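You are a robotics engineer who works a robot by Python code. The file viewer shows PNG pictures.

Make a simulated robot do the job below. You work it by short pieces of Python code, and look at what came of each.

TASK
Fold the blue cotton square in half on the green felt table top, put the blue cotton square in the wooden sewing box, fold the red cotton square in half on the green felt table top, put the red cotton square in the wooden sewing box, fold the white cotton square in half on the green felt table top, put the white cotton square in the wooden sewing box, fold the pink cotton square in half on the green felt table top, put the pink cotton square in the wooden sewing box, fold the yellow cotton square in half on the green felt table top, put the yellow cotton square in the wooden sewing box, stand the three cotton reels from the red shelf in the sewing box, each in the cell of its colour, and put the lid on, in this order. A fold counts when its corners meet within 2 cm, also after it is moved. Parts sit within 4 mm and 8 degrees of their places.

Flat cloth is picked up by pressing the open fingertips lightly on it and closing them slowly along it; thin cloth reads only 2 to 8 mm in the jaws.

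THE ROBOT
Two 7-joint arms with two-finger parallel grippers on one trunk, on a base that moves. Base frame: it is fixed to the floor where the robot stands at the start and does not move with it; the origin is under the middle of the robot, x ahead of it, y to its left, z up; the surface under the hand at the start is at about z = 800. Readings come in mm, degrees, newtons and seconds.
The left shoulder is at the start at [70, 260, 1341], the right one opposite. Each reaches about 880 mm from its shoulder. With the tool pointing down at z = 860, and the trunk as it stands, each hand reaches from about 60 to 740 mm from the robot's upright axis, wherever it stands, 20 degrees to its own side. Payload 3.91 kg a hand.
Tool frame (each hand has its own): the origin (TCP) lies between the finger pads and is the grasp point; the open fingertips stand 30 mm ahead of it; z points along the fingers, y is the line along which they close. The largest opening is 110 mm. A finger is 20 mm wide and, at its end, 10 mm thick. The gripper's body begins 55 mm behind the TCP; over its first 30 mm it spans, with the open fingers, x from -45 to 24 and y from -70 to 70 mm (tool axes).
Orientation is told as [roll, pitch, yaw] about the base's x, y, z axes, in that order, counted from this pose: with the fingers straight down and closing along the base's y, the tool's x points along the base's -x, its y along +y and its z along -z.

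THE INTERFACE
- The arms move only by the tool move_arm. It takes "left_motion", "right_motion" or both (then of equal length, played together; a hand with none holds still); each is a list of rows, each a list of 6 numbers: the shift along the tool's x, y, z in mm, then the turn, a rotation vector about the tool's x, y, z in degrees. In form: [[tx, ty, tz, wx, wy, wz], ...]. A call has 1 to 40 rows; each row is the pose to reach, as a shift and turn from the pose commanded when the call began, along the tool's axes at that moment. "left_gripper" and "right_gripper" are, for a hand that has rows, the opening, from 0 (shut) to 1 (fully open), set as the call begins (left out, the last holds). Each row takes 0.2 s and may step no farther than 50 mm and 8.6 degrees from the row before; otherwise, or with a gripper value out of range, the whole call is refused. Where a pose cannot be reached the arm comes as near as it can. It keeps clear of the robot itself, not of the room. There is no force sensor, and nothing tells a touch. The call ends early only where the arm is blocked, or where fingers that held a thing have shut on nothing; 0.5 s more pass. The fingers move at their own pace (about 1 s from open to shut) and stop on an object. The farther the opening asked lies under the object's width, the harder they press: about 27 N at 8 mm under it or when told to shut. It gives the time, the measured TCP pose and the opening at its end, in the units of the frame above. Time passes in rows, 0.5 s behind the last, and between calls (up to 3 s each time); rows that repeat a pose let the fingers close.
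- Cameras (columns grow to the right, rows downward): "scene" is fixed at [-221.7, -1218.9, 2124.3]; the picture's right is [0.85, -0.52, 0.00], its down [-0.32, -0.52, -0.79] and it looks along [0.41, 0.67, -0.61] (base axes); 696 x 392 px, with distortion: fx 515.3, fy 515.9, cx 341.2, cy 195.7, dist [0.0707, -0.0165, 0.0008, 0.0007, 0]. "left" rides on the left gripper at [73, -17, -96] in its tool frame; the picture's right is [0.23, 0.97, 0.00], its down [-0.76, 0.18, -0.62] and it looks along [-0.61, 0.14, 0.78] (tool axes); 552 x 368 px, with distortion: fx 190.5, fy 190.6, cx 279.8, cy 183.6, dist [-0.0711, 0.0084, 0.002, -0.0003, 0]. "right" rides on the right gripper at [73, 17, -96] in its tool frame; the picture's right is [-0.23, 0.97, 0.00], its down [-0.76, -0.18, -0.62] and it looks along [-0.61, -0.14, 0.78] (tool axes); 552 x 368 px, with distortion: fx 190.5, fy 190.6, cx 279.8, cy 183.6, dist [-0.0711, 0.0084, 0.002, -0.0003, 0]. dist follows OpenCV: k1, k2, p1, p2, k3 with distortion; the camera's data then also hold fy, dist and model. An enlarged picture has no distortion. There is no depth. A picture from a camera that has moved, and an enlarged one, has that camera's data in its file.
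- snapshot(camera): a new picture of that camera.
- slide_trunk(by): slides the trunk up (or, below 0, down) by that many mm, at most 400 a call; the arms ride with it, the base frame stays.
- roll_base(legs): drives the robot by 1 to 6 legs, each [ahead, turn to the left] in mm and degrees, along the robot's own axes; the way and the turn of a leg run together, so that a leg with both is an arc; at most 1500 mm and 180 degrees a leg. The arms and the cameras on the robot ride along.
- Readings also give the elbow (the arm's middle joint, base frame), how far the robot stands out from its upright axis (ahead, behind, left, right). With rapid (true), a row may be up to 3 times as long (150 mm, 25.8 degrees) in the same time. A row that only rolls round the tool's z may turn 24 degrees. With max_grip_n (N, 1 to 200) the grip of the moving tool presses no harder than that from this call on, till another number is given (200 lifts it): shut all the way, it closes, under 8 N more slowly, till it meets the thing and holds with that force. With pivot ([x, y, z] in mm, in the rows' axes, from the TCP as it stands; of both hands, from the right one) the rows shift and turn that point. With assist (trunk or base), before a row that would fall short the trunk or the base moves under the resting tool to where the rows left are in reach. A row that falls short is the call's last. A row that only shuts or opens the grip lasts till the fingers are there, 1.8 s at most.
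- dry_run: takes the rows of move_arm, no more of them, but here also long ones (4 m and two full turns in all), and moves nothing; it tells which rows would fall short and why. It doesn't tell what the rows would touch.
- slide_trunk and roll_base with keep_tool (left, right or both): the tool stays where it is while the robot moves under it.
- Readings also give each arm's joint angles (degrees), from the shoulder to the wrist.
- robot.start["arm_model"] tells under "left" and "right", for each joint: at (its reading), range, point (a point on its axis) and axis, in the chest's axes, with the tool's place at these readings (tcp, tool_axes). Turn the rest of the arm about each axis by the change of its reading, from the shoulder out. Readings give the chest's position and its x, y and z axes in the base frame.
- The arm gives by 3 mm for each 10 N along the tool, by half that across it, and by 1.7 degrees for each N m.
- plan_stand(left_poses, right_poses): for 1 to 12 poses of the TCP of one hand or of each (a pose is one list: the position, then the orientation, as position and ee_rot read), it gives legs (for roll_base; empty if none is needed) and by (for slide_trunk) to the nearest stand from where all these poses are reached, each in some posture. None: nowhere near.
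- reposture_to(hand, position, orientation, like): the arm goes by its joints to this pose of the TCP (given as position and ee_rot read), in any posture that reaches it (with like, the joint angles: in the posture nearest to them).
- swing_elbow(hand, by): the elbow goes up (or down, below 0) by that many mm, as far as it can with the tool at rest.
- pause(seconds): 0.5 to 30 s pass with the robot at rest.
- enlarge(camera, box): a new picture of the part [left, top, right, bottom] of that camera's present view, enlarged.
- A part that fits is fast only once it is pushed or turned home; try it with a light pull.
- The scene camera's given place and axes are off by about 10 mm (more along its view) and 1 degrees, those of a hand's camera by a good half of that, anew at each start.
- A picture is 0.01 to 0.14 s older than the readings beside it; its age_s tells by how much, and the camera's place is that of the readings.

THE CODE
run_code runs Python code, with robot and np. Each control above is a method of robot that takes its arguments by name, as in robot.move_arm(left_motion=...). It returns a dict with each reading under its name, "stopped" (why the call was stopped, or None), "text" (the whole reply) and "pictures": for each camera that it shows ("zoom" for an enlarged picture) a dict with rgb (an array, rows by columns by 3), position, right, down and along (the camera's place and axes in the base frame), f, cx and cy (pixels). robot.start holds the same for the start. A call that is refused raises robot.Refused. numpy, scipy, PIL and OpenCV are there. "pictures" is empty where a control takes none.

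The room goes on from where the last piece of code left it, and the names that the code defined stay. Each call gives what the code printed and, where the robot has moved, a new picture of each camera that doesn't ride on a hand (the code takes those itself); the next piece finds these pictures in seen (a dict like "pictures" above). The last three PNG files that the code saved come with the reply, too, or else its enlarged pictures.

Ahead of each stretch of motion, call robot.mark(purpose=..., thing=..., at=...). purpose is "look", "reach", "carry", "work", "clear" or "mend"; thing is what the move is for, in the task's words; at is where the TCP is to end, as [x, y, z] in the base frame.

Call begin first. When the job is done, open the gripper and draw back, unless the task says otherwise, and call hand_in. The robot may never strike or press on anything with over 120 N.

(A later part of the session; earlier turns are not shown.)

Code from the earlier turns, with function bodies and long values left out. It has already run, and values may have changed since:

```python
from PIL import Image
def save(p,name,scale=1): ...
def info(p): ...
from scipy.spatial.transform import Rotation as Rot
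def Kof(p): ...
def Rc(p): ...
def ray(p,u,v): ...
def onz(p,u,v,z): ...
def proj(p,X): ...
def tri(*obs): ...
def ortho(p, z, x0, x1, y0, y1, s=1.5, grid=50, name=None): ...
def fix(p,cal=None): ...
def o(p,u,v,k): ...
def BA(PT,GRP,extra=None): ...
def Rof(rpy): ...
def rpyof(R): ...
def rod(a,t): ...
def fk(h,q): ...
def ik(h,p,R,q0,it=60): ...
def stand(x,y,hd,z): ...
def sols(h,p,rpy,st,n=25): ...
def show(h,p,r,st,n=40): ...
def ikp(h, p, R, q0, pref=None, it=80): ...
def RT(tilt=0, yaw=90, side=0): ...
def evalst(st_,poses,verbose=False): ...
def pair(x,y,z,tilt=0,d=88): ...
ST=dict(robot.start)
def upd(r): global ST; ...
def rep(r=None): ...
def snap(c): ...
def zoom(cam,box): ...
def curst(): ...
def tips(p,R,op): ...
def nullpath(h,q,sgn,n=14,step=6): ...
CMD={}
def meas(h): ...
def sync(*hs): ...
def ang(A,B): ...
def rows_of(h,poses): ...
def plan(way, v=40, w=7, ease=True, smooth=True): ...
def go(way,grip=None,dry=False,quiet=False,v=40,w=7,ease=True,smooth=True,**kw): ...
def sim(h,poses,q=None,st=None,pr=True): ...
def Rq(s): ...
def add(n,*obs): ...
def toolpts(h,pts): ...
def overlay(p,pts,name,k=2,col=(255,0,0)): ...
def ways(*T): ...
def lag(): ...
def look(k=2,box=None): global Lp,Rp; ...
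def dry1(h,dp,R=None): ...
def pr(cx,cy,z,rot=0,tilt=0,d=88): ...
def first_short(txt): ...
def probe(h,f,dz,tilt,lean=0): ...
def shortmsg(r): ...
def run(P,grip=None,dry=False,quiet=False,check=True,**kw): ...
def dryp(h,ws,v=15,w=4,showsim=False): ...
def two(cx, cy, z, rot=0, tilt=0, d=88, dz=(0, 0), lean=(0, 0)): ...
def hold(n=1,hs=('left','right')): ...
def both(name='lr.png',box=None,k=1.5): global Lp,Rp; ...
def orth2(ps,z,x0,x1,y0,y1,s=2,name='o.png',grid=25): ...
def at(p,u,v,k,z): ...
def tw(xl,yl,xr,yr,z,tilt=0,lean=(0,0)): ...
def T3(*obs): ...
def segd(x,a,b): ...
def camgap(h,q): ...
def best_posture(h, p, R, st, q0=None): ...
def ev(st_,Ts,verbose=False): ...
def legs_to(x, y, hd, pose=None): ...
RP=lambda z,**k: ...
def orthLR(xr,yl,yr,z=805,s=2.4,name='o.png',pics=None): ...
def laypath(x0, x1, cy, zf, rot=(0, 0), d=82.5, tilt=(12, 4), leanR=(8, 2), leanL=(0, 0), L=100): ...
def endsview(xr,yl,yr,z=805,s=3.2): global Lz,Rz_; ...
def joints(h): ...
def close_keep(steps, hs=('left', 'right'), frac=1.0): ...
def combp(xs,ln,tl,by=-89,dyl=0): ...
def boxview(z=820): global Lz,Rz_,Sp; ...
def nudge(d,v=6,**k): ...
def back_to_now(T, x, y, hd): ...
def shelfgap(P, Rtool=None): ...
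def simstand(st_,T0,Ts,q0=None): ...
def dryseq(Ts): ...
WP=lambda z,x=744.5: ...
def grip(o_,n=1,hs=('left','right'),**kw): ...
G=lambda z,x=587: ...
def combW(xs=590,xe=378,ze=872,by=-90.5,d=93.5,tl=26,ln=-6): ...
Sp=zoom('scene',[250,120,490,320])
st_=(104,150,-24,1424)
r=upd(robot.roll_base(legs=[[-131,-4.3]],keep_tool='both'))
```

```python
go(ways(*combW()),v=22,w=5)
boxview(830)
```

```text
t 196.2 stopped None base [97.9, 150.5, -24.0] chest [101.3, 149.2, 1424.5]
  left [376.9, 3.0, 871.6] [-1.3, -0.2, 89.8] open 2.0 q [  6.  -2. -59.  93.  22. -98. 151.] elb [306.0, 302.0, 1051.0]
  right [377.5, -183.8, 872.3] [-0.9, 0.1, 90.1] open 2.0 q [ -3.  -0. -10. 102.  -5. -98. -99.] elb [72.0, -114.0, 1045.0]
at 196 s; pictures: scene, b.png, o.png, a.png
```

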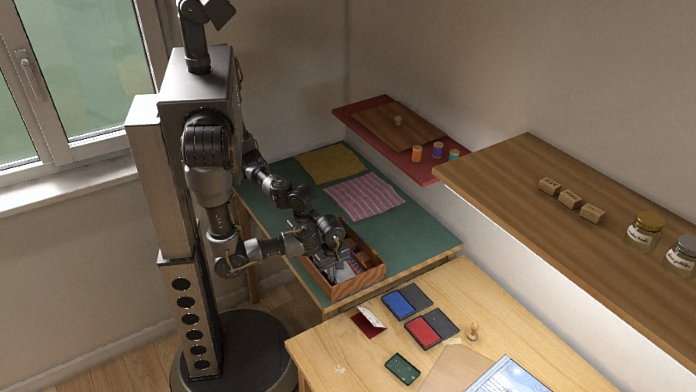

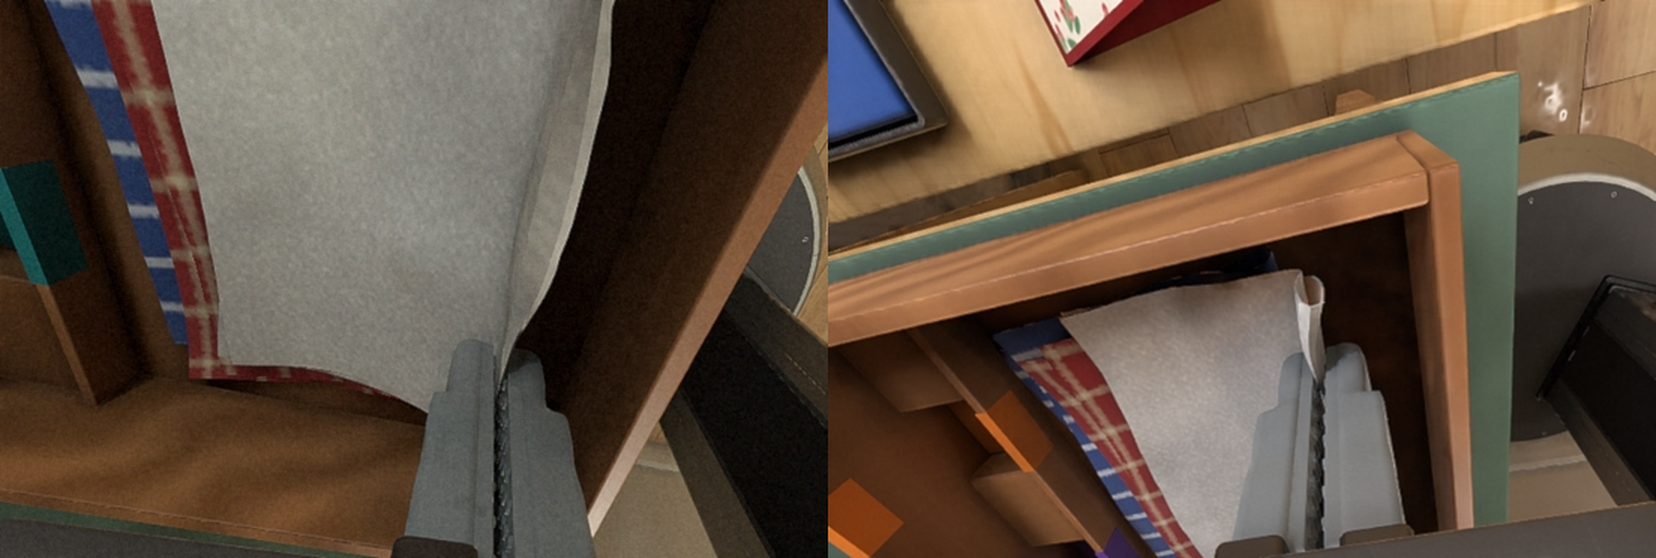

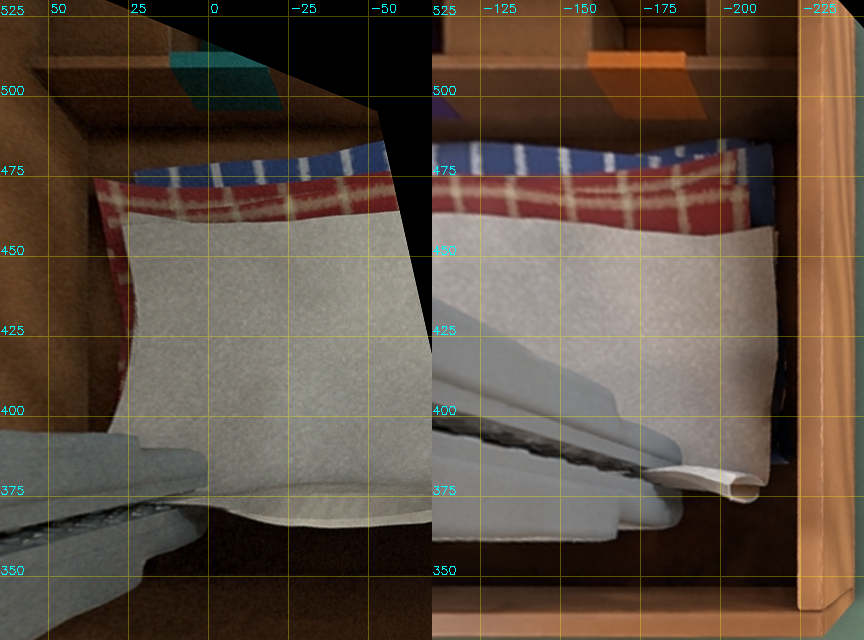

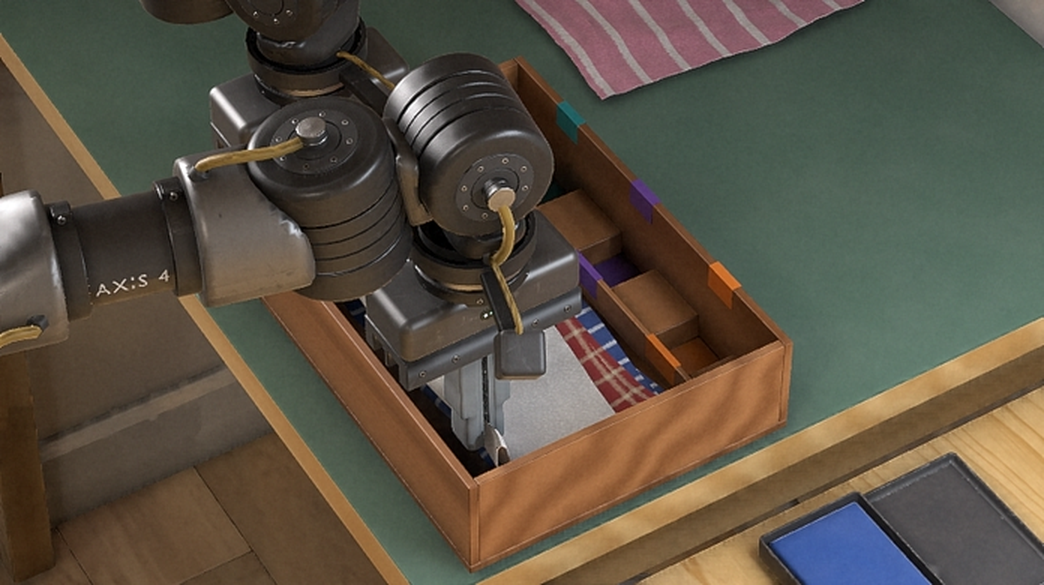

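```python
a=zoom('right',[170,100,300,187]);b=zoom('left',[140,100,270,187])
def br(im,g=0.6): return (255*(im/255.)**g).astype(np.uint8)
Image.fromarray(np.hstack([br(b['rgb'],.7),br(a['rgb'],.7)])).save('b.png')
Sp=zoom('scene',[330,252,375,290]);save(Sp,'a.png',1.2)
print(a['rgb'].shape)
```

```text
(372, 552, 3)
at 196 s; pictures: b.png, a.png
```

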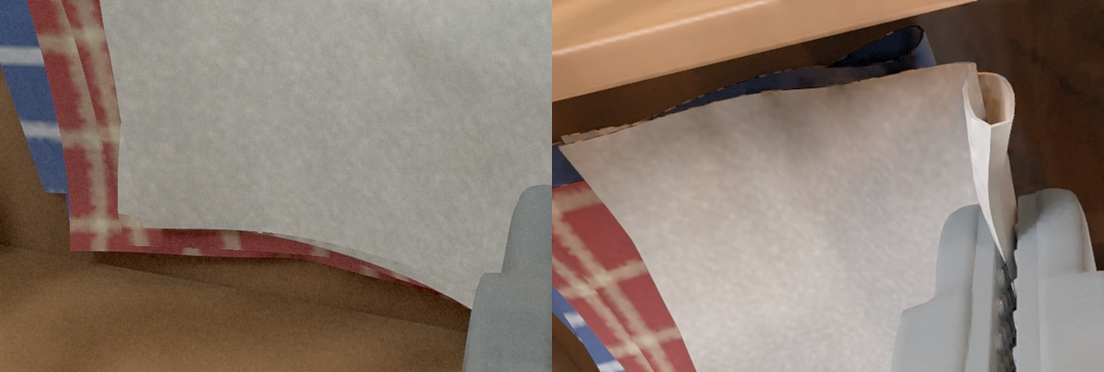

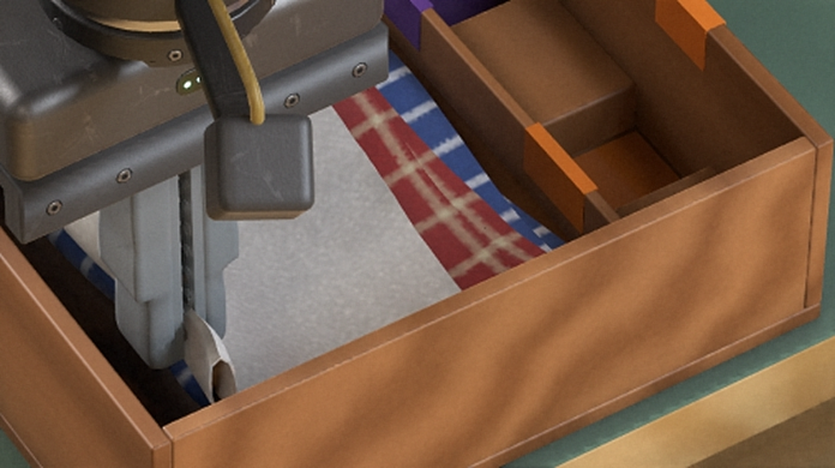

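```python
robot.mark(purpose='clear',thing='white cotton square',at=[385,3,945])
grip(22,2)
go(ways(two(377,-90.5,900,0,1,93.5),two(385,-90.5,945,0,6,93.5)),v=20,w=4)
boxview(830)
```

```text
t 198.6 stopped None base [97.9, 150.5, -24.0] chest [101.6, 149.3, 1424.6]
  left [382.3, 3.0, 945.0] [-5.8, -0.2, 89.9] open 21.8 q [  14.    2.  -68.  105.   22. -111.  160.] elb [357.0, 300.0, 1060.0]
  right [382.1, -183.9, 944.6] [-5.8, 0.0, 90.1] open 21.8 q [  -3.   -2.   -9.  115.   -2. -107. -103.] elb [75.0, -106.0, 1045.0]
at 199 s; pictures: scene, b.png, o.png, a.png
```

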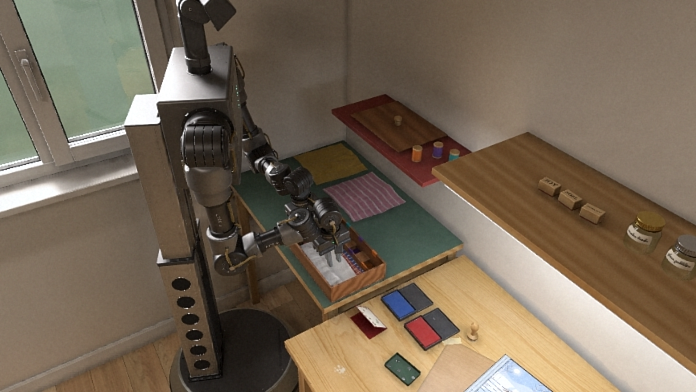

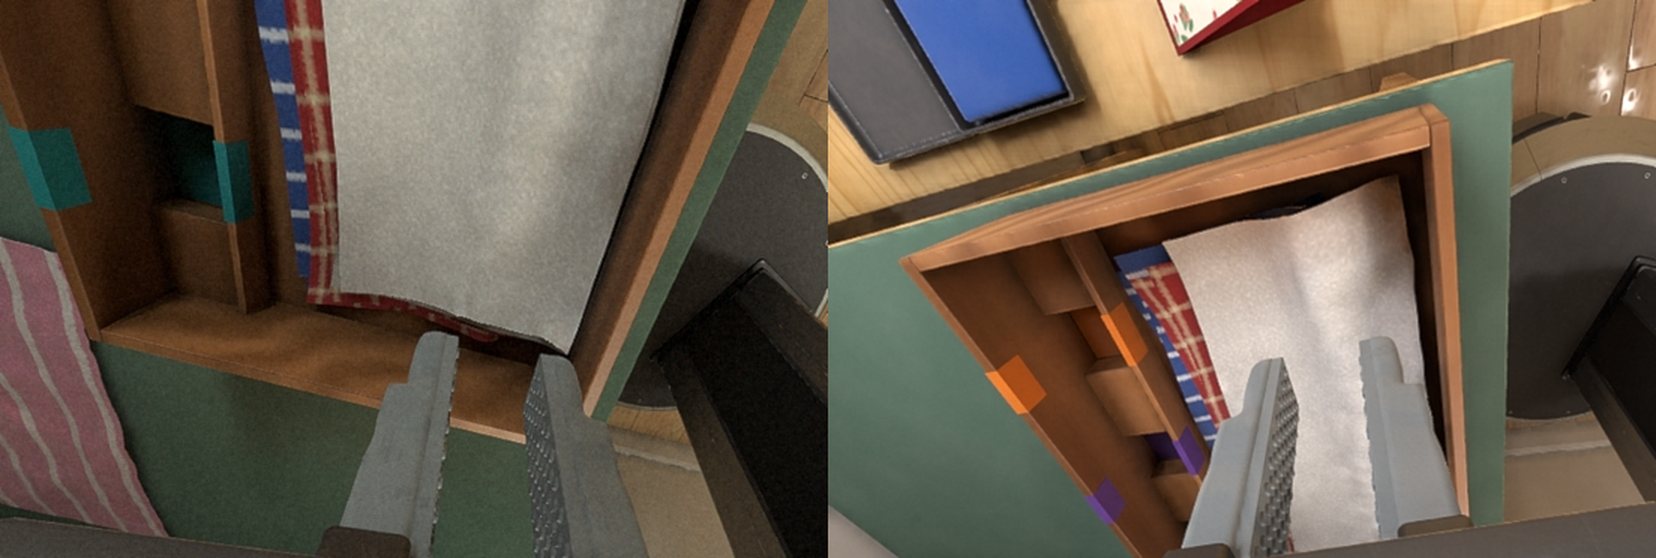

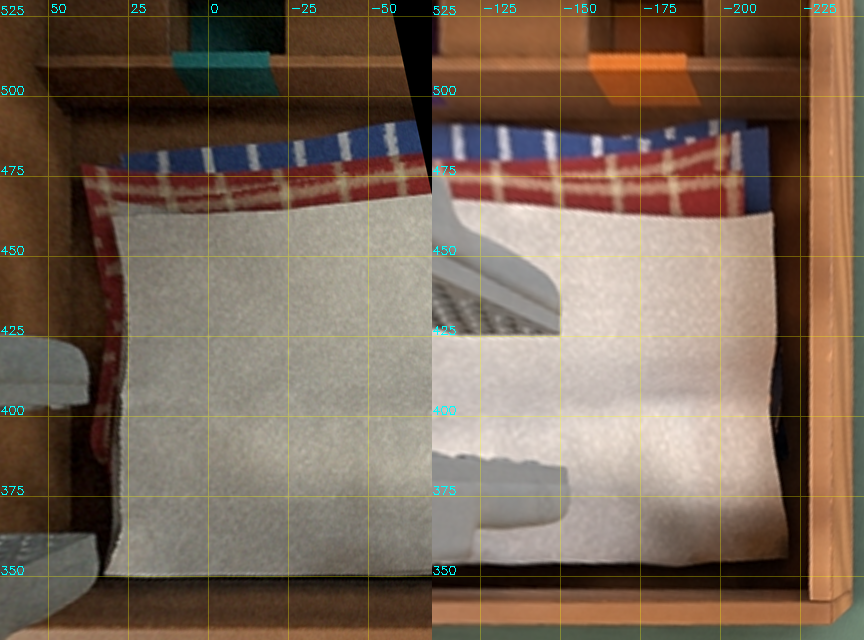

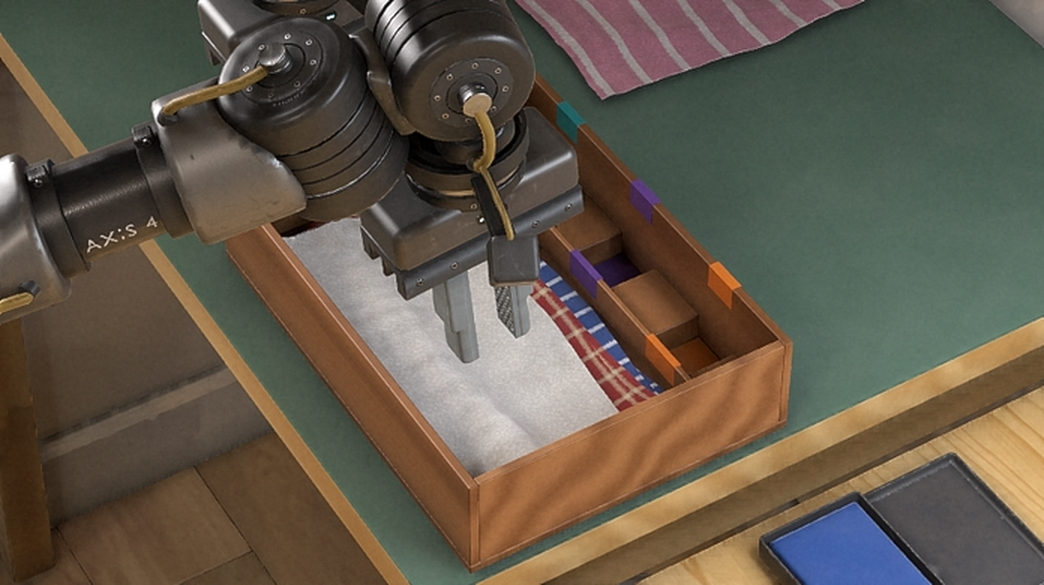

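```python
Lw=zoom('left',[180,90,330,190]);Rw=zoom('right',[195,70,345,170])
Image.fromarray(np.hstack([br(Lw['rgb'],.7),br(Rw['rgb'],.7)])).resize((1656,552),Image.LANCZOS).save('b.png')
print(Lw['rgb'].shape)
```

```text
(372, 552, 3)
at 199 s; pictures: b.png
```

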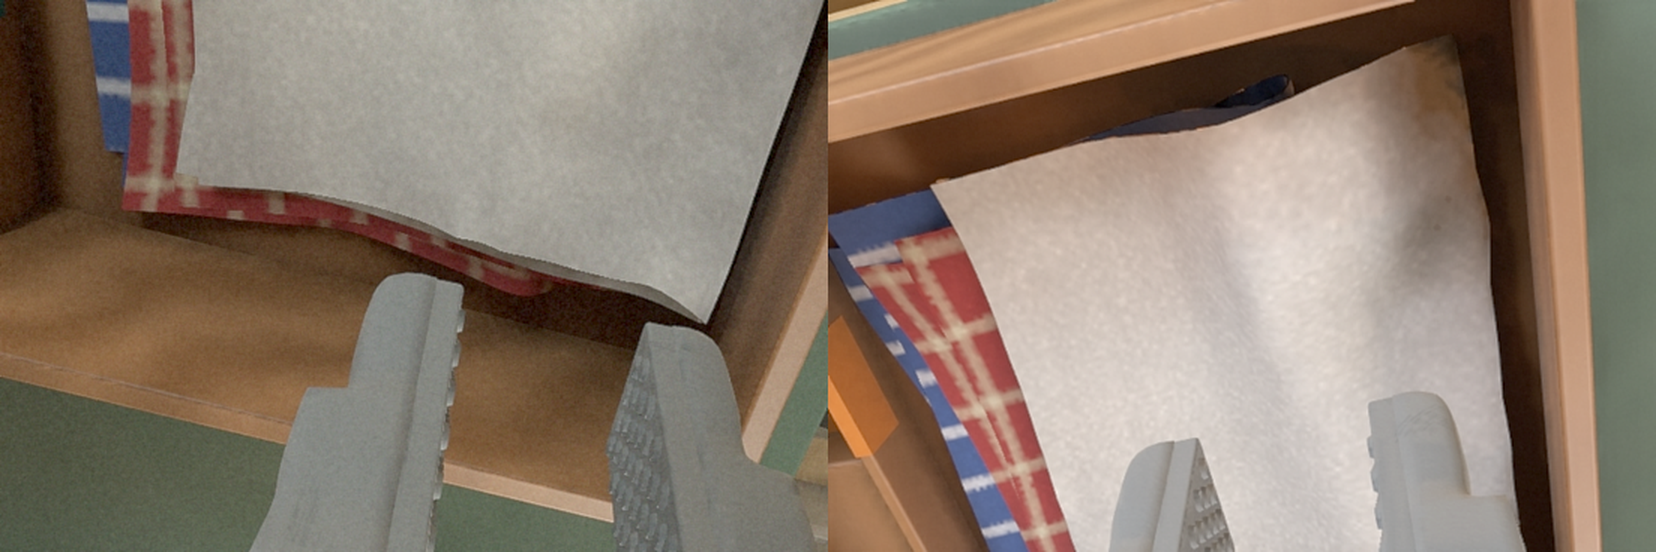

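```python
PC_=(743.3,181.4);DP=94
def foldseq(cx,cy,rot=0,d=DP):
    pre=two(cx-4,cy,858,rot,3,d);pr=two(cx,cy,827.7,rot,0,d)
    up=[two(cx,cy,870,rot,10,d),two(cx-4,cy,920,rot,26,d),two(cx-10,cy,960,rot,37,d)]
    lay=laypath(cx-10,cx-160,cy,801,(rot,rot),d,tilt=(37,6),leanR=(0,0),L=107)[1:]
    return pre,pr,up,lay
pre,pr,up,lay=foldseq(*PC_)
T0=two(640,175,920,0,22,DP)
for st_ in [(240,128,6,1345),(240,122,2,1345),(240,175,0,1345),(240,128,6,1360),(225,128,6,1345),(250,128,6,1345)]:
    print(st_,ev(st_,[T0,pre,pr]+up+lay[-2:]));print('  ',simstand(st_,T0,[pre,pr]+up+lay))
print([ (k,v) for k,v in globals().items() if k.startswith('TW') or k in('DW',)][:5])
```

```text
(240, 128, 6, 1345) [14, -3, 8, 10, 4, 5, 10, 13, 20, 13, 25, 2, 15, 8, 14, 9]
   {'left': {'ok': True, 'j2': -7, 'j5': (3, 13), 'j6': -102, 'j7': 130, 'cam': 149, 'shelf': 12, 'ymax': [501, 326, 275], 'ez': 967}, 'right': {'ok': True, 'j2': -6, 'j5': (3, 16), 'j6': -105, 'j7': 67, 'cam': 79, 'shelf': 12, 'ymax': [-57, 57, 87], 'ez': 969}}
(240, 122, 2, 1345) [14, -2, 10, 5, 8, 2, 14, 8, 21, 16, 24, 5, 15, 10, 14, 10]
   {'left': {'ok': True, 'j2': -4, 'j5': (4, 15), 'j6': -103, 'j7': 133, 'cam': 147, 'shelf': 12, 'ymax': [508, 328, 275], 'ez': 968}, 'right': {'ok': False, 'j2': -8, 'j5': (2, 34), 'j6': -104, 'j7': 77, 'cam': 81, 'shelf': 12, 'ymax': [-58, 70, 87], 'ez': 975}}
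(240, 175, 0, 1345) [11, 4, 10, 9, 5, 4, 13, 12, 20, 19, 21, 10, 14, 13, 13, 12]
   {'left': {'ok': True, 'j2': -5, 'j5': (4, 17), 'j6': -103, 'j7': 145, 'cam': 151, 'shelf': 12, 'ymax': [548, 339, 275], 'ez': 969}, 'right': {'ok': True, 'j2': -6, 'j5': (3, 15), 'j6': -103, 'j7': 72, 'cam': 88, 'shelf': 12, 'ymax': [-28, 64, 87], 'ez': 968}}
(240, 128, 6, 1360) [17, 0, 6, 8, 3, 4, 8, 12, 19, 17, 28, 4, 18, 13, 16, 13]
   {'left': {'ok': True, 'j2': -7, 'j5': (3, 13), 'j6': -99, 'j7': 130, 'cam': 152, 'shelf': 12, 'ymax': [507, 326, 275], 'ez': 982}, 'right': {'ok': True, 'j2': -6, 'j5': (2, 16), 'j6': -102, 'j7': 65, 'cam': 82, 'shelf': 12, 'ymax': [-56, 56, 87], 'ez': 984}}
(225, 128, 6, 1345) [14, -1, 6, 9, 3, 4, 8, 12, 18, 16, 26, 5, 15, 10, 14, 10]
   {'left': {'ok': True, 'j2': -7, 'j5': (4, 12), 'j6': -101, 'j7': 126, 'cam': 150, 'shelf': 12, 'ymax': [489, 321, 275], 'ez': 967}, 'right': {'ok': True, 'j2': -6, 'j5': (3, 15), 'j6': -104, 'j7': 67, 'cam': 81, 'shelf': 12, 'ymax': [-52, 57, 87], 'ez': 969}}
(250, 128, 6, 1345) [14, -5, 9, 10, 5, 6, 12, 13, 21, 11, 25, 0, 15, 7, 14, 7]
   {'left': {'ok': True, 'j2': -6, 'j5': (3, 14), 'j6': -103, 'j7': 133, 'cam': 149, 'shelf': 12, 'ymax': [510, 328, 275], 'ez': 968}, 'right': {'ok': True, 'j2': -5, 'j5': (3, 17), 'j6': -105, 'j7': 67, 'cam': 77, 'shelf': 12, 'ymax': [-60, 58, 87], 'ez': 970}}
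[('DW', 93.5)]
at 199 s; pictures: none, as the robot has not moved
```

```python
st_=(240,142,4,1345);st=stand(*st_)
for T in [pre,pr]+up+lay:
    g=[]
    for h in T:
        q,mg=best_posture(h,T[h][0],T[h][1],st);P=fk(h,q)[2]@st[1].T+st[0];g.append((int(shelfgap(P)),round(mg),P[4].round(0).tolist(),P[5].round(0).tolist(),P[6].round(0).tolist()))
    print(T['left'][0].round(0),g)
```

```text
[738. 275. 858.] [(44, 9, [660.0, 246.0, 1023.0], [728.0, 275.0, 1048.0], [731.0, 275.0, 993.0]), (44, 9, [655.0, 95.0, 1023.0], [728.0, 87.0, 1048.0], [731.0, 87.0, 993.0])]
[743. 275. 828.] [(74, 5, [667.0, 270.0, 1006.0], [743.0, 275.0, 1018.0], [743.0, 275.0, 963.0]), (74, 5, [667.0, 85.0, 1004.0], [743.0, 87.0, 1018.0], [743.0, 87.0, 963.0])]
[738. 275. 870.] [(35, 11, [637.0, 250.0, 1029.0], [705.0, 275.0, 1057.0], [715.0, 275.0, 1002.0]), (35, 13, [633.0, 87.0, 1027.0], [705.0, 87.0, 1057.0], [715.0, 87.0, 1002.0])]
[726. 275. 917.] [(13, 21, [579.0, 298.0, 1050.0], [643.0, 275.0, 1088.0], [667.0, 275.0, 1038.0]), (13, 16, [585.0, 56.0, 1046.0], [643.0, 87.0, 1088.0], [667.0, 87.0, 1038.0])]
[715. 275. 954.] [(32, 24, [562.0, 335.0, 1075.0], [601.0, 275.0, 1106.0], [634.0, 275.0, 1062.0]), (32, 4, [571.0, 27.0, 1067.0], [601.0, 87.0, 1106.0], [634.0, 87.0, 1062.0])]
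[691. 275. 942.] [(41, 20, [547.0, 329.0, 1069.0], [592.0, 275.0, 1104.0], [620.0, 275.0, 1057.0]), (41, 3, [558.0, 29.0, 1065.0], [592.0, 87.0, 1104.0], [620.0, 87.0, 1057.0])]
[664. 275. 925.] [(52, 16, [533.0, 323.0, 1061.0], [583.0, 275.0, 1097.0], [606.0, 275.0, 1047.0]), (52, 2, [545.0, 31.0, 1059.0], [582.0, 87.0, 1097.0], [606.0, 87.0, 1047.0])]
[637. 275. 898.] [(69, 15, [520.0, 319.0, 1044.0], [575.0, 275.0, 1078.0], [592.0, 275.0, 1026.0]), (69, 3, [527.0, 39.0, 1041.0], [575.0, 87.0, 1078.0], [593.0, 87.0, 1026.0])]
[612. 275. 869.] [(88, 15, [510.0, 319.0, 1026.0], [568.0, 275.0, 1054.0], [581.0, 275.0, 1000.0]), (88, 7, [512.0, 45.0, 1021.0], [568.0, 87.0, 1054.0], [581.0, 87.0, 1000.0])]
[594. 275. 845.] [(106, 15, [502.0, 316.0, 1009.0], [563.0, 275.0, 1032.0], [572.0, 275.0, 978.0]), (106, 10, [500.0, 54.0, 1003.0], [563.0, 87.0, 1032.0], [572.0, 87.0, 978.0])]
[580. 275. 837.] [(113, 13, [497.0, 314.0, 1003.0], [560.0, 275.0, 1026.0], [566.0, 275.0, 971.0]), (113, 10, [496.0, 53.0, 1000.0], [560.0, 87.0, 1026.0], [566.0, 87.0, 971.0])]
at 199 s; pictures: none, as the robot has not moved
```

```python
def foldseq(cx,cy,rot=0,d=DP,x1=None):
    Rz=Rot.from_euler('z',rot,degrees=True).as_matrix()
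    def tw(dx,z,t): 
        c=np.array([cx,cy,0])+Rz@[dx,0,0];return two(c[0],c[1],z,rot,t,d)
    pre=tw(-3,856,3);pr=tw(0,827.7,0)
    up=[tw(0,862,13),tw(-3,905,28),tw(-8,940,35),tw(-12,960,37)]
    L=107;pts=[(0.18,L+8),(0.38,L-10),(0.58,L-38),(0.76,L-68),(0.9,16),(1.0,9)]
    lay=[tw(-12-146*s,831+hh,37+(6-37)*s) for s,hh in pts]
    return pre,pr,up,lay
pre,pr,up,lay=foldseq(*PC_)
st_=(241,140,4,1345);T0=two(645,172,895,2,17,DP)
print(ev(st_,[T0,pre,pr]+up+lay[-2:]));print('  ',simstand(st_,T0,[pre,pr]+up+lay))
Tn=back_to_now(two(645,172,895+79.5,2,17,DP),*st_[:3]);print({h:Tn[h][0].round(0) for h in Tn})
ok=dryseq([Tn])
```

```text
[13, 7, 9, 9, 5, 5, 11, 13, 22, 20, 26, 9, 24, 4, 15, 10, 13, 10]
   {'left': {'ok': True, 'j2': -6, 'j5': (5, 19), 'j6': -102, 'j7': 136, 'cam': 150, 'shelf': 30, 'ymax': [528, 331, 275], 'ez': 969}, 'right': {'ok': True, 'j2': -6, 'j5': (2, 18), 'j6': -103, 'j7': 66, 'cam': 81, 'shelf': 31, 'ymax': [-50, 56, 87], 'ez': 970}}
{'left': array([507.,  77., 973.]), 'right': array([425., -92., 973.])}
DRY every row is in reach
left ymax elb,j5,j6 [384. 162. 101.] elb zmin 1060.0 shelf gap 159 j5 18.0 21.0 end q [  10.   14.  -50.  117.   18. -102.  122.]
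right ymax elb,j5,j6 [-110. -100.  -68.] elb zmin 1045.0 shelf gap 240 j5 -4.0 -2.0 end q [   6.    9.  -41.  117.   -4. -103.  -42.]
at 199 s; pictures: scene
```

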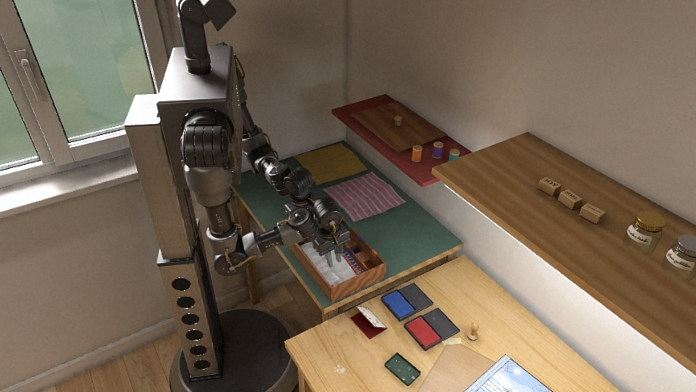

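```python
def simfrom(h,q,st_,T0,Ts):
    old=CMD[h];CMD[h]=T0[h];P=plan({h:[t[h] for t in Ts]},v=20,w=4,ease=False,smooth=False)[h];CMD[h]=old
    o_=sim(h,[T0[h]]+P,q=q,st=stand(*st_),pr=False);A=np.array([x[1] for x in o_]);Q=np.array([x[0] for x in o_])
    return dict(ok=all(x[2] for x in o_),j2=int(Q[:,1].min()),j5=(int(Q[:,4].min()),int(Q[:,4].max())),j6=int(Q[:,5].min()),j7=int(np.abs(Q[:,6]).max()),cam=int(min(camgap(h,q)[0] for q in Q)),shelf=int(min(shelfgap(a) for a in A)),ymax=[int(v) for v in A[:,3:6,1].max(0)],ez=int(A[:,3,2].min()),qe=Q[-1].round(0))
a=simfrom('left',[10,14,-50,117,18,-102,122],st_,T0,[pre,pr]+up+lay);print(a)
print(simfrom('right',[6,9,-41,117,-4,-103,-42],st_,T0,[pre,pr]+up+lay))
if a['ymax'][0]<535:
    robot.mark(purpose='reach',thing='pink cotton square',at=[743,275,828])
    go(ways(Tn),grip={'left':44,'right':44},v=30,w=6)
    L1,R1_=snap('left'),snap('right')
    r=upd(robot.roll_base(legs=[[35,18],[110,10]]));print(r['stopped']);rep();sync()
```

```text
{'ok': True, 'j2': -5, 'j5': (17, 34), 'j6': -103, 'j7': 129, 'cam': 145, 'shelf': 30, 'ymax': [536, 324, 275], 'ez': 973, 'qe': array([   5.,   13.,  -51.,  112.,   34., -103.,  104.])}
{'ok': True, 'j2': -6, 'j5': (-4, 13), 'j6': -103, 'j7': 62, 'cam': 80, 'shelf': 31, 'ymax': [-49, 52, 87], 'ez': 968, 'qe': array([   3.,    9.,  -48.,  111.,   13., -103.,  -50.])}
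at 199 s; pictures: none, as the robot has not moved
```

```python
robot.mark(purpose='reach',thing='pink cotton square',at=[743,275,828])
go(ways(Tn),grip={'left':44,'right':44},v=30,w=6)
L1,R1_=snap('left'),snap('right');Lw2=zoom('left',[130,60,430,300]);Rw2=zoom('right',[130,20,430,260])
r=upd(robot.roll_base(legs=[[20,10],[124,18]]));print(r['stopped']);rep();sync()
both('b.png')
```

```text
t 200.5 stopped None base [97.9, 150.5, -24.0] chest [101.4, 149.2, 1424.4]
  left [506.7, 77.2, 973.8] [-17.2, -0.2, 63.9] open 44.1 q [  10.   13.  -49.  117.   16. -102.  123.] elb [373.0, 384.0, 1060.0]
  right [424.6, -92.1, 973.0] [-17.1, 0.3, 63.9] open 44.1 q [   6.    9.  -41.  117.   -5. -104.  -41.] elb [103.0, -178.0, 1052.0]
None
t 203.0 stopped None base [238.4, 128.6, 4.3] chest [243.1, 132.8, 1424.4]
  left [634.3, 258.6, 972.5] [-17.0, -0.1, 91.9] open 44.1 q [  10.   13.  -49.  117.   16. -102.  123.] elb [371.0, 465.0, 1059.0]
  right [640.9, 70.6, 972.6] [-16.9, 0.3, 91.9] open 44.1 q [   6.    9.  -41.  117.   -5. -104.  -41.] elb [396.0, -156.0, 1052.0]
at 203 s; pictures: scene, b.png
```

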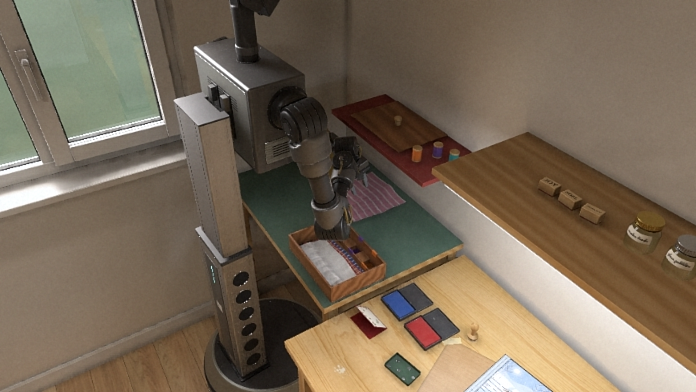

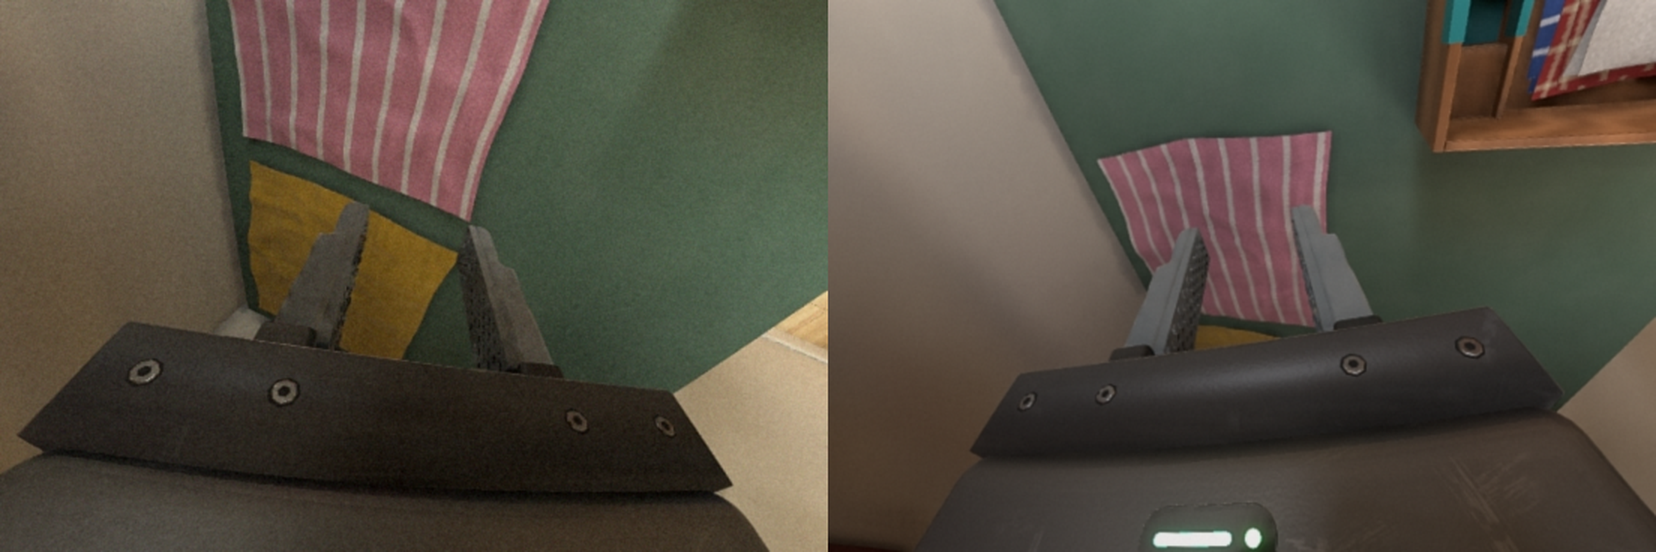

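```python
La,Ra=Lp,Rp
r=upd(robot.slide_trunk(by=-80));print(r['stopped']);rep();sync()
Lb,Rb=snap('left'),snap('right')
orthLR((590,900),(200,360),(20,180),802,2.4,pics=[(La,Ra),(Lb,Rb)])
Sp=zoom('scene',[280,205,400,305]);save(Sp,'a.png',1.5)
```

```text
None
t 204.5 stopped None base [238.4, 128.6, 4.3] chest [241.1, 132.1, 1344.6]
  left [633.2, 258.1, 893.7] [-17.1, -0.1, 91.9] open 44.1 q [  10.   13.  -49.  117.   16. -102.  123.] elb [371.0, 465.0, 980.0]
  right [639.9, 70.3, 893.4] [-17.0, 0.2, 91.8] open 44.1 q [   6.    9.  -41.  117.   -5. -104.  -41.] elb [396.0, -156.0, 972.0]
at 205 s; pictures: scene, o.png, a.png
```

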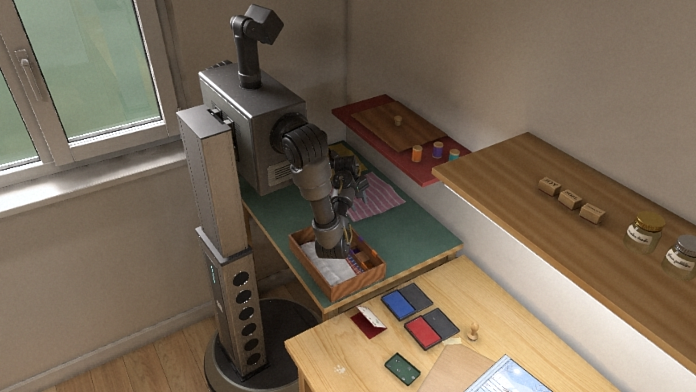

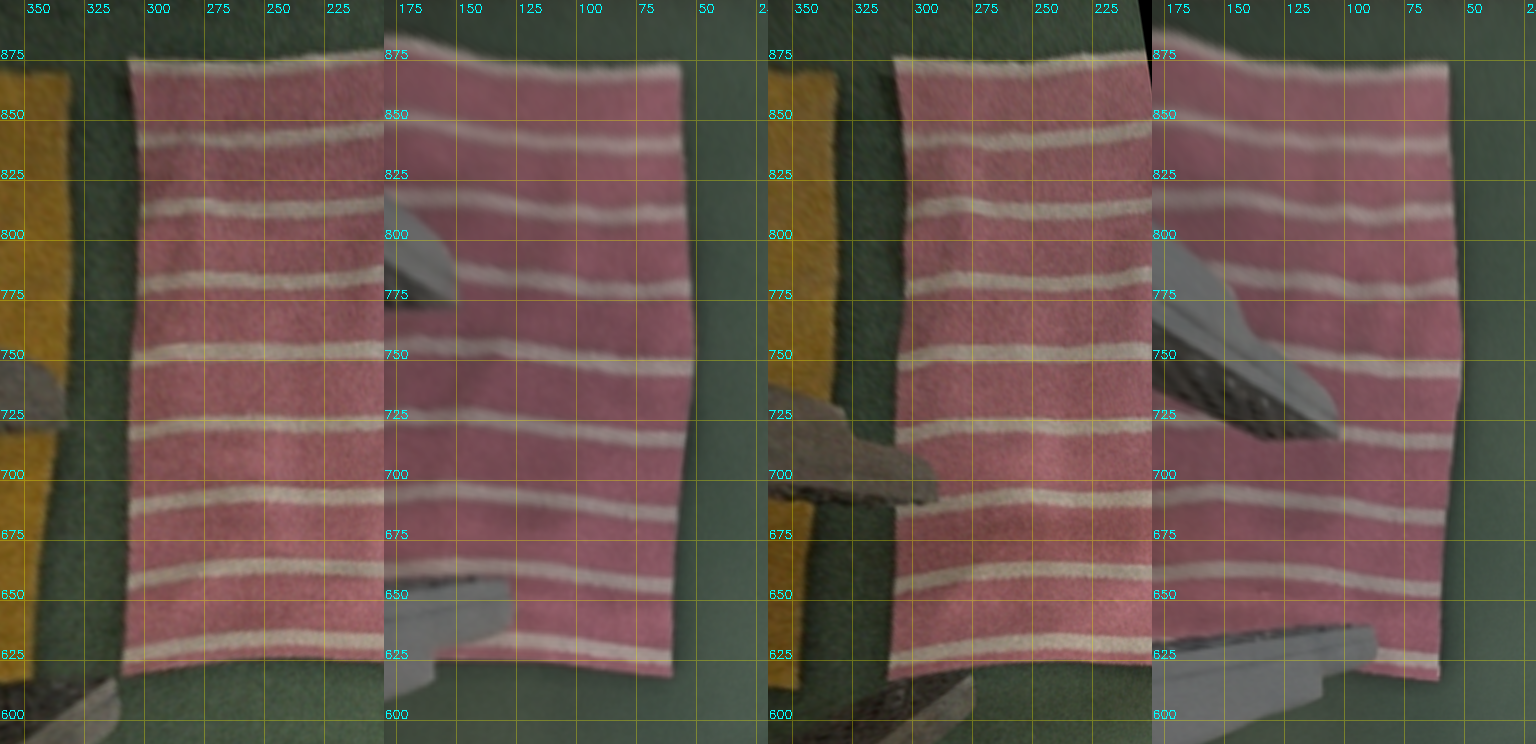

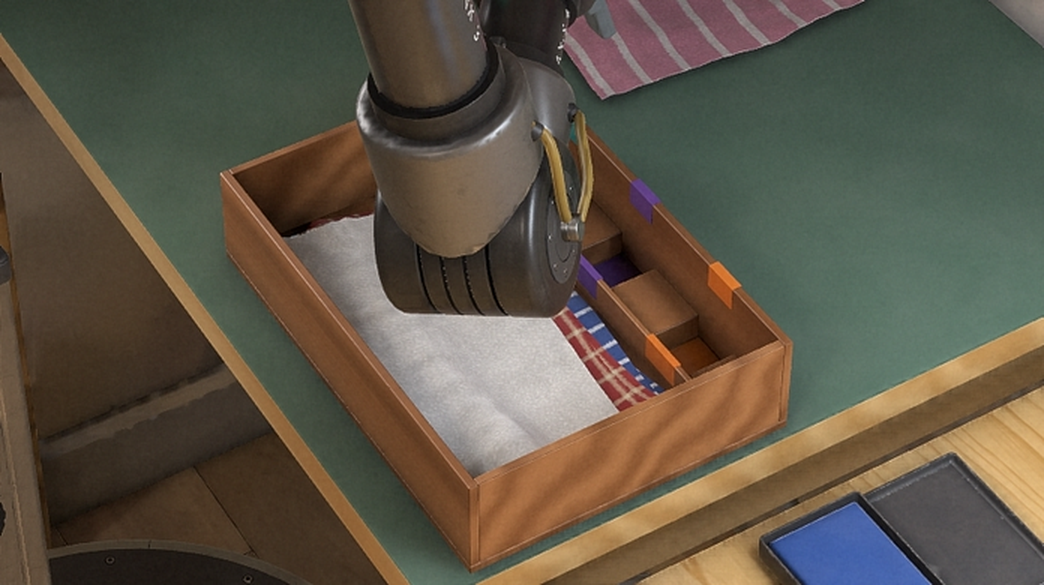

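```python
pre,pr,up,lay=foldseq(745,181)
print(simfrom('left',ST['left_joint angles'],(241,132,4.3,1344.6),CMD,[pre,pr]+up+lay))
print(simfrom('right',ST['right_joint angles'],(241,132,4.3,1344.6),CMD,[pre,pr]+up+lay))
go(ways(two(700,178,872,1,9,DP),pre),v=22,w=5)
Lc,Rc_=snap('left'),snap('right')
orthLR((590,900),(200,360),(20,180),803,2.6,pics=[(Lc,Rc_)]);both('b.png')
```

```text
{'ok': True, 'j2': -5, 'j5': (15, 31), 'j6': -103, 'j7': 127, 'cam': 145, 'shelf': 29, 'ymax': [526, 322, 275], 'ez': 972, 'qe': array([   3.,   12.,  -48.,  112.,   31., -103.,  104.])}
{'ok': True, 'j2': -7, 'j5': (-4, 12), 'j6': -103, 'j7': 61, 'cam': 79, 'shelf': 29, 'ymax': [-52, 50, 87], 'ez': 968, 'qe': array([   3.,    8.,  -48.,  111.,   12., -103.,  -49.])}
t 206.4 stopped None base [238.4, 128.6, 4.3] chest [241.6, 132.0, 1344.6]
  left [740.6, 275.1, 855.4] [-2.8, -0.1, 90.1] open 44.1 q [  18.   -4.  -25.   86.   16. -102.   96.] elb [441.0, 369.0, 996.0]
  right [740.2, 87.6, 855.6] [-3.0, 0.1, 90.2] open 44.1 q [  17.   -6.  -23.   87.   -3. -103.  -59.] elb [461.0, -59.0, 994.0]
at 206 s; pictures: scene, o.png, b.png
```

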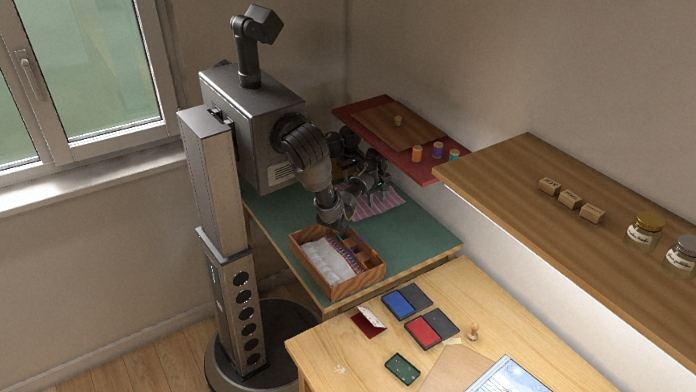

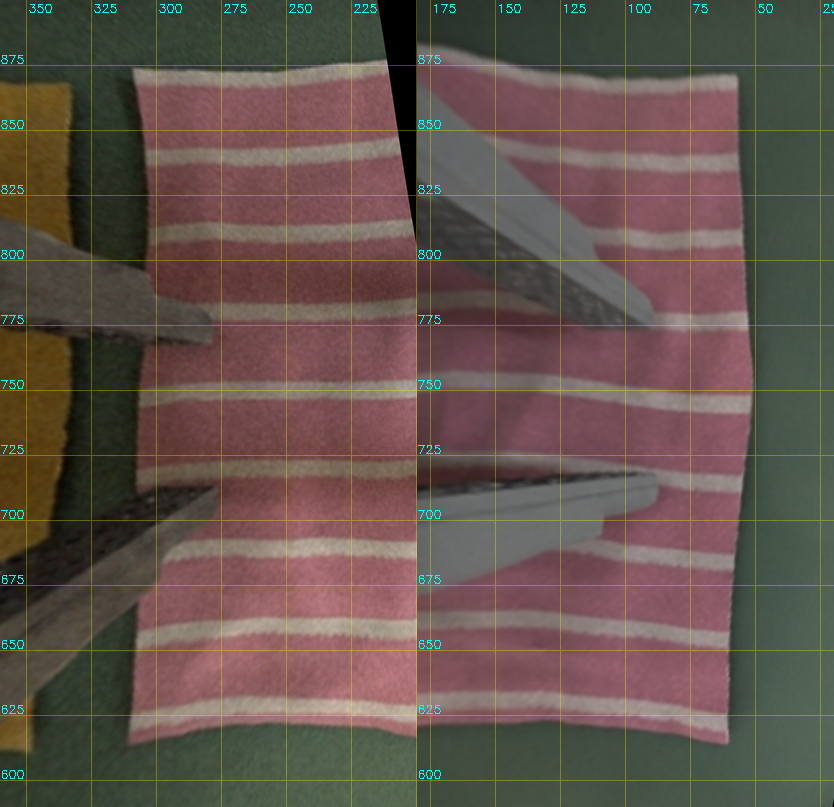

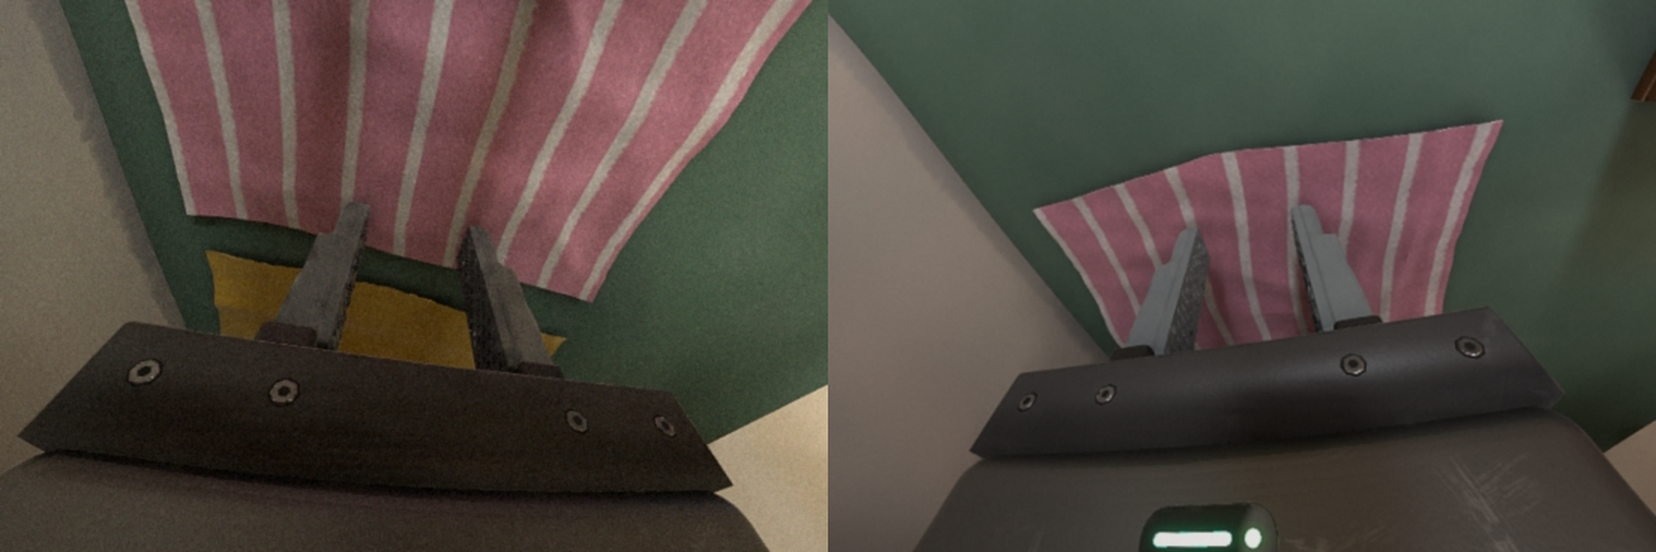

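```python
pre,pr,up,lay=foldseq(744,180.5,-0.8)
go(ways(pr),v=9,w=3)
Ld,Rd=snap('left'),snap('right')
print(lag() if callable(lag) else '')
orthLR((590,900),(230,340),(30,140),803,2.6,pics=[(Ld,Rd)])
```

```text
t 207.7 stopped None base [238.4, 128.6, 4.3] chest [239.6, 131.8, 1344.9]
  left [744.6, 274.4, 831.3] [-0.1, 0.0, 89.1] open 44.1 q [  20.   -6.  -23.   79.   16. -100.   93.] elb [448.0, 358.0, 1001.0]
  right [742.1, 86.6, 831.0] [0.1, 0.0, 89.2] open 43.7 q [  18.   -8.  -20.   81.   -3. -100.  -60.] elb [466.0, -52.0, 998.0]
{'left': [-0.7, -0.1, 3.6, 44.1], 'right': [-0.6, 0.1, 3.3, 43.7]}
at 208 s; pictures: scene, o.png
```

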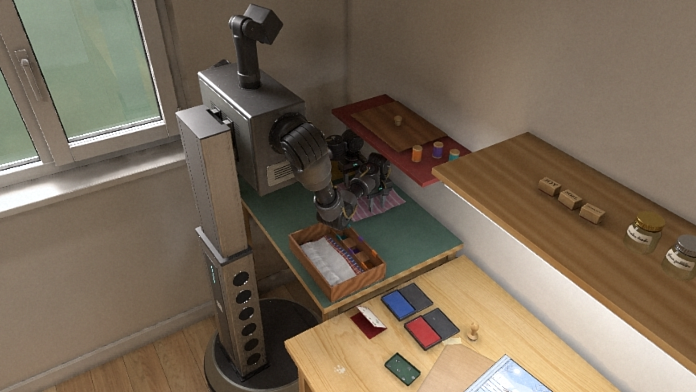

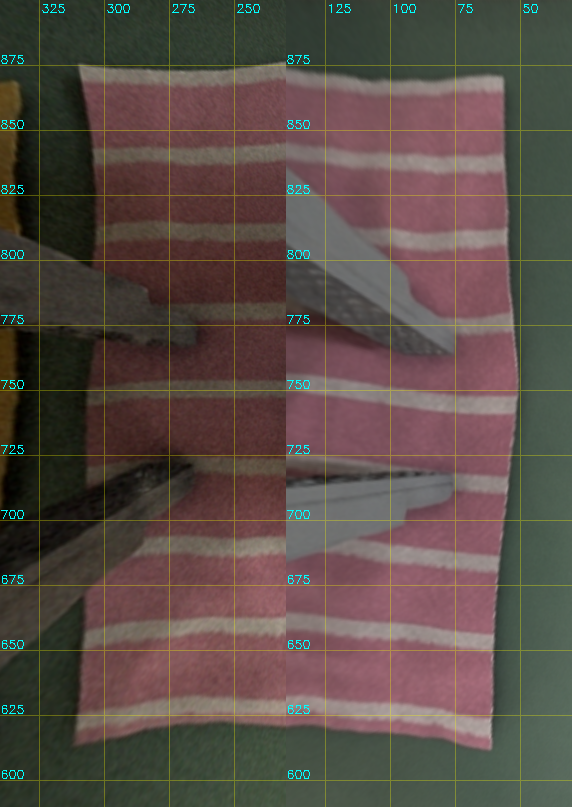

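```python
robot.mark(purpose='work',thing='pink cotton square',at=[587,276,840])
for o_ in (34,24,13): grip(o_,1)
grip(0,2)
print(lag())
Ld,Rd=snap('left'),snap('right')
orthLR((590,900),(230,340),(30,140),803,2.6,pics=[(Ld,Rd)]);both('b.png',[120,40,420,240])
```

```text
{'left': [-0.2, -0.6, 3.7, 4.3], 'right': [-0.9, 0.2, 3.2, 4.3]}
at 215 s; pictures: scene, o.png, b.png
```

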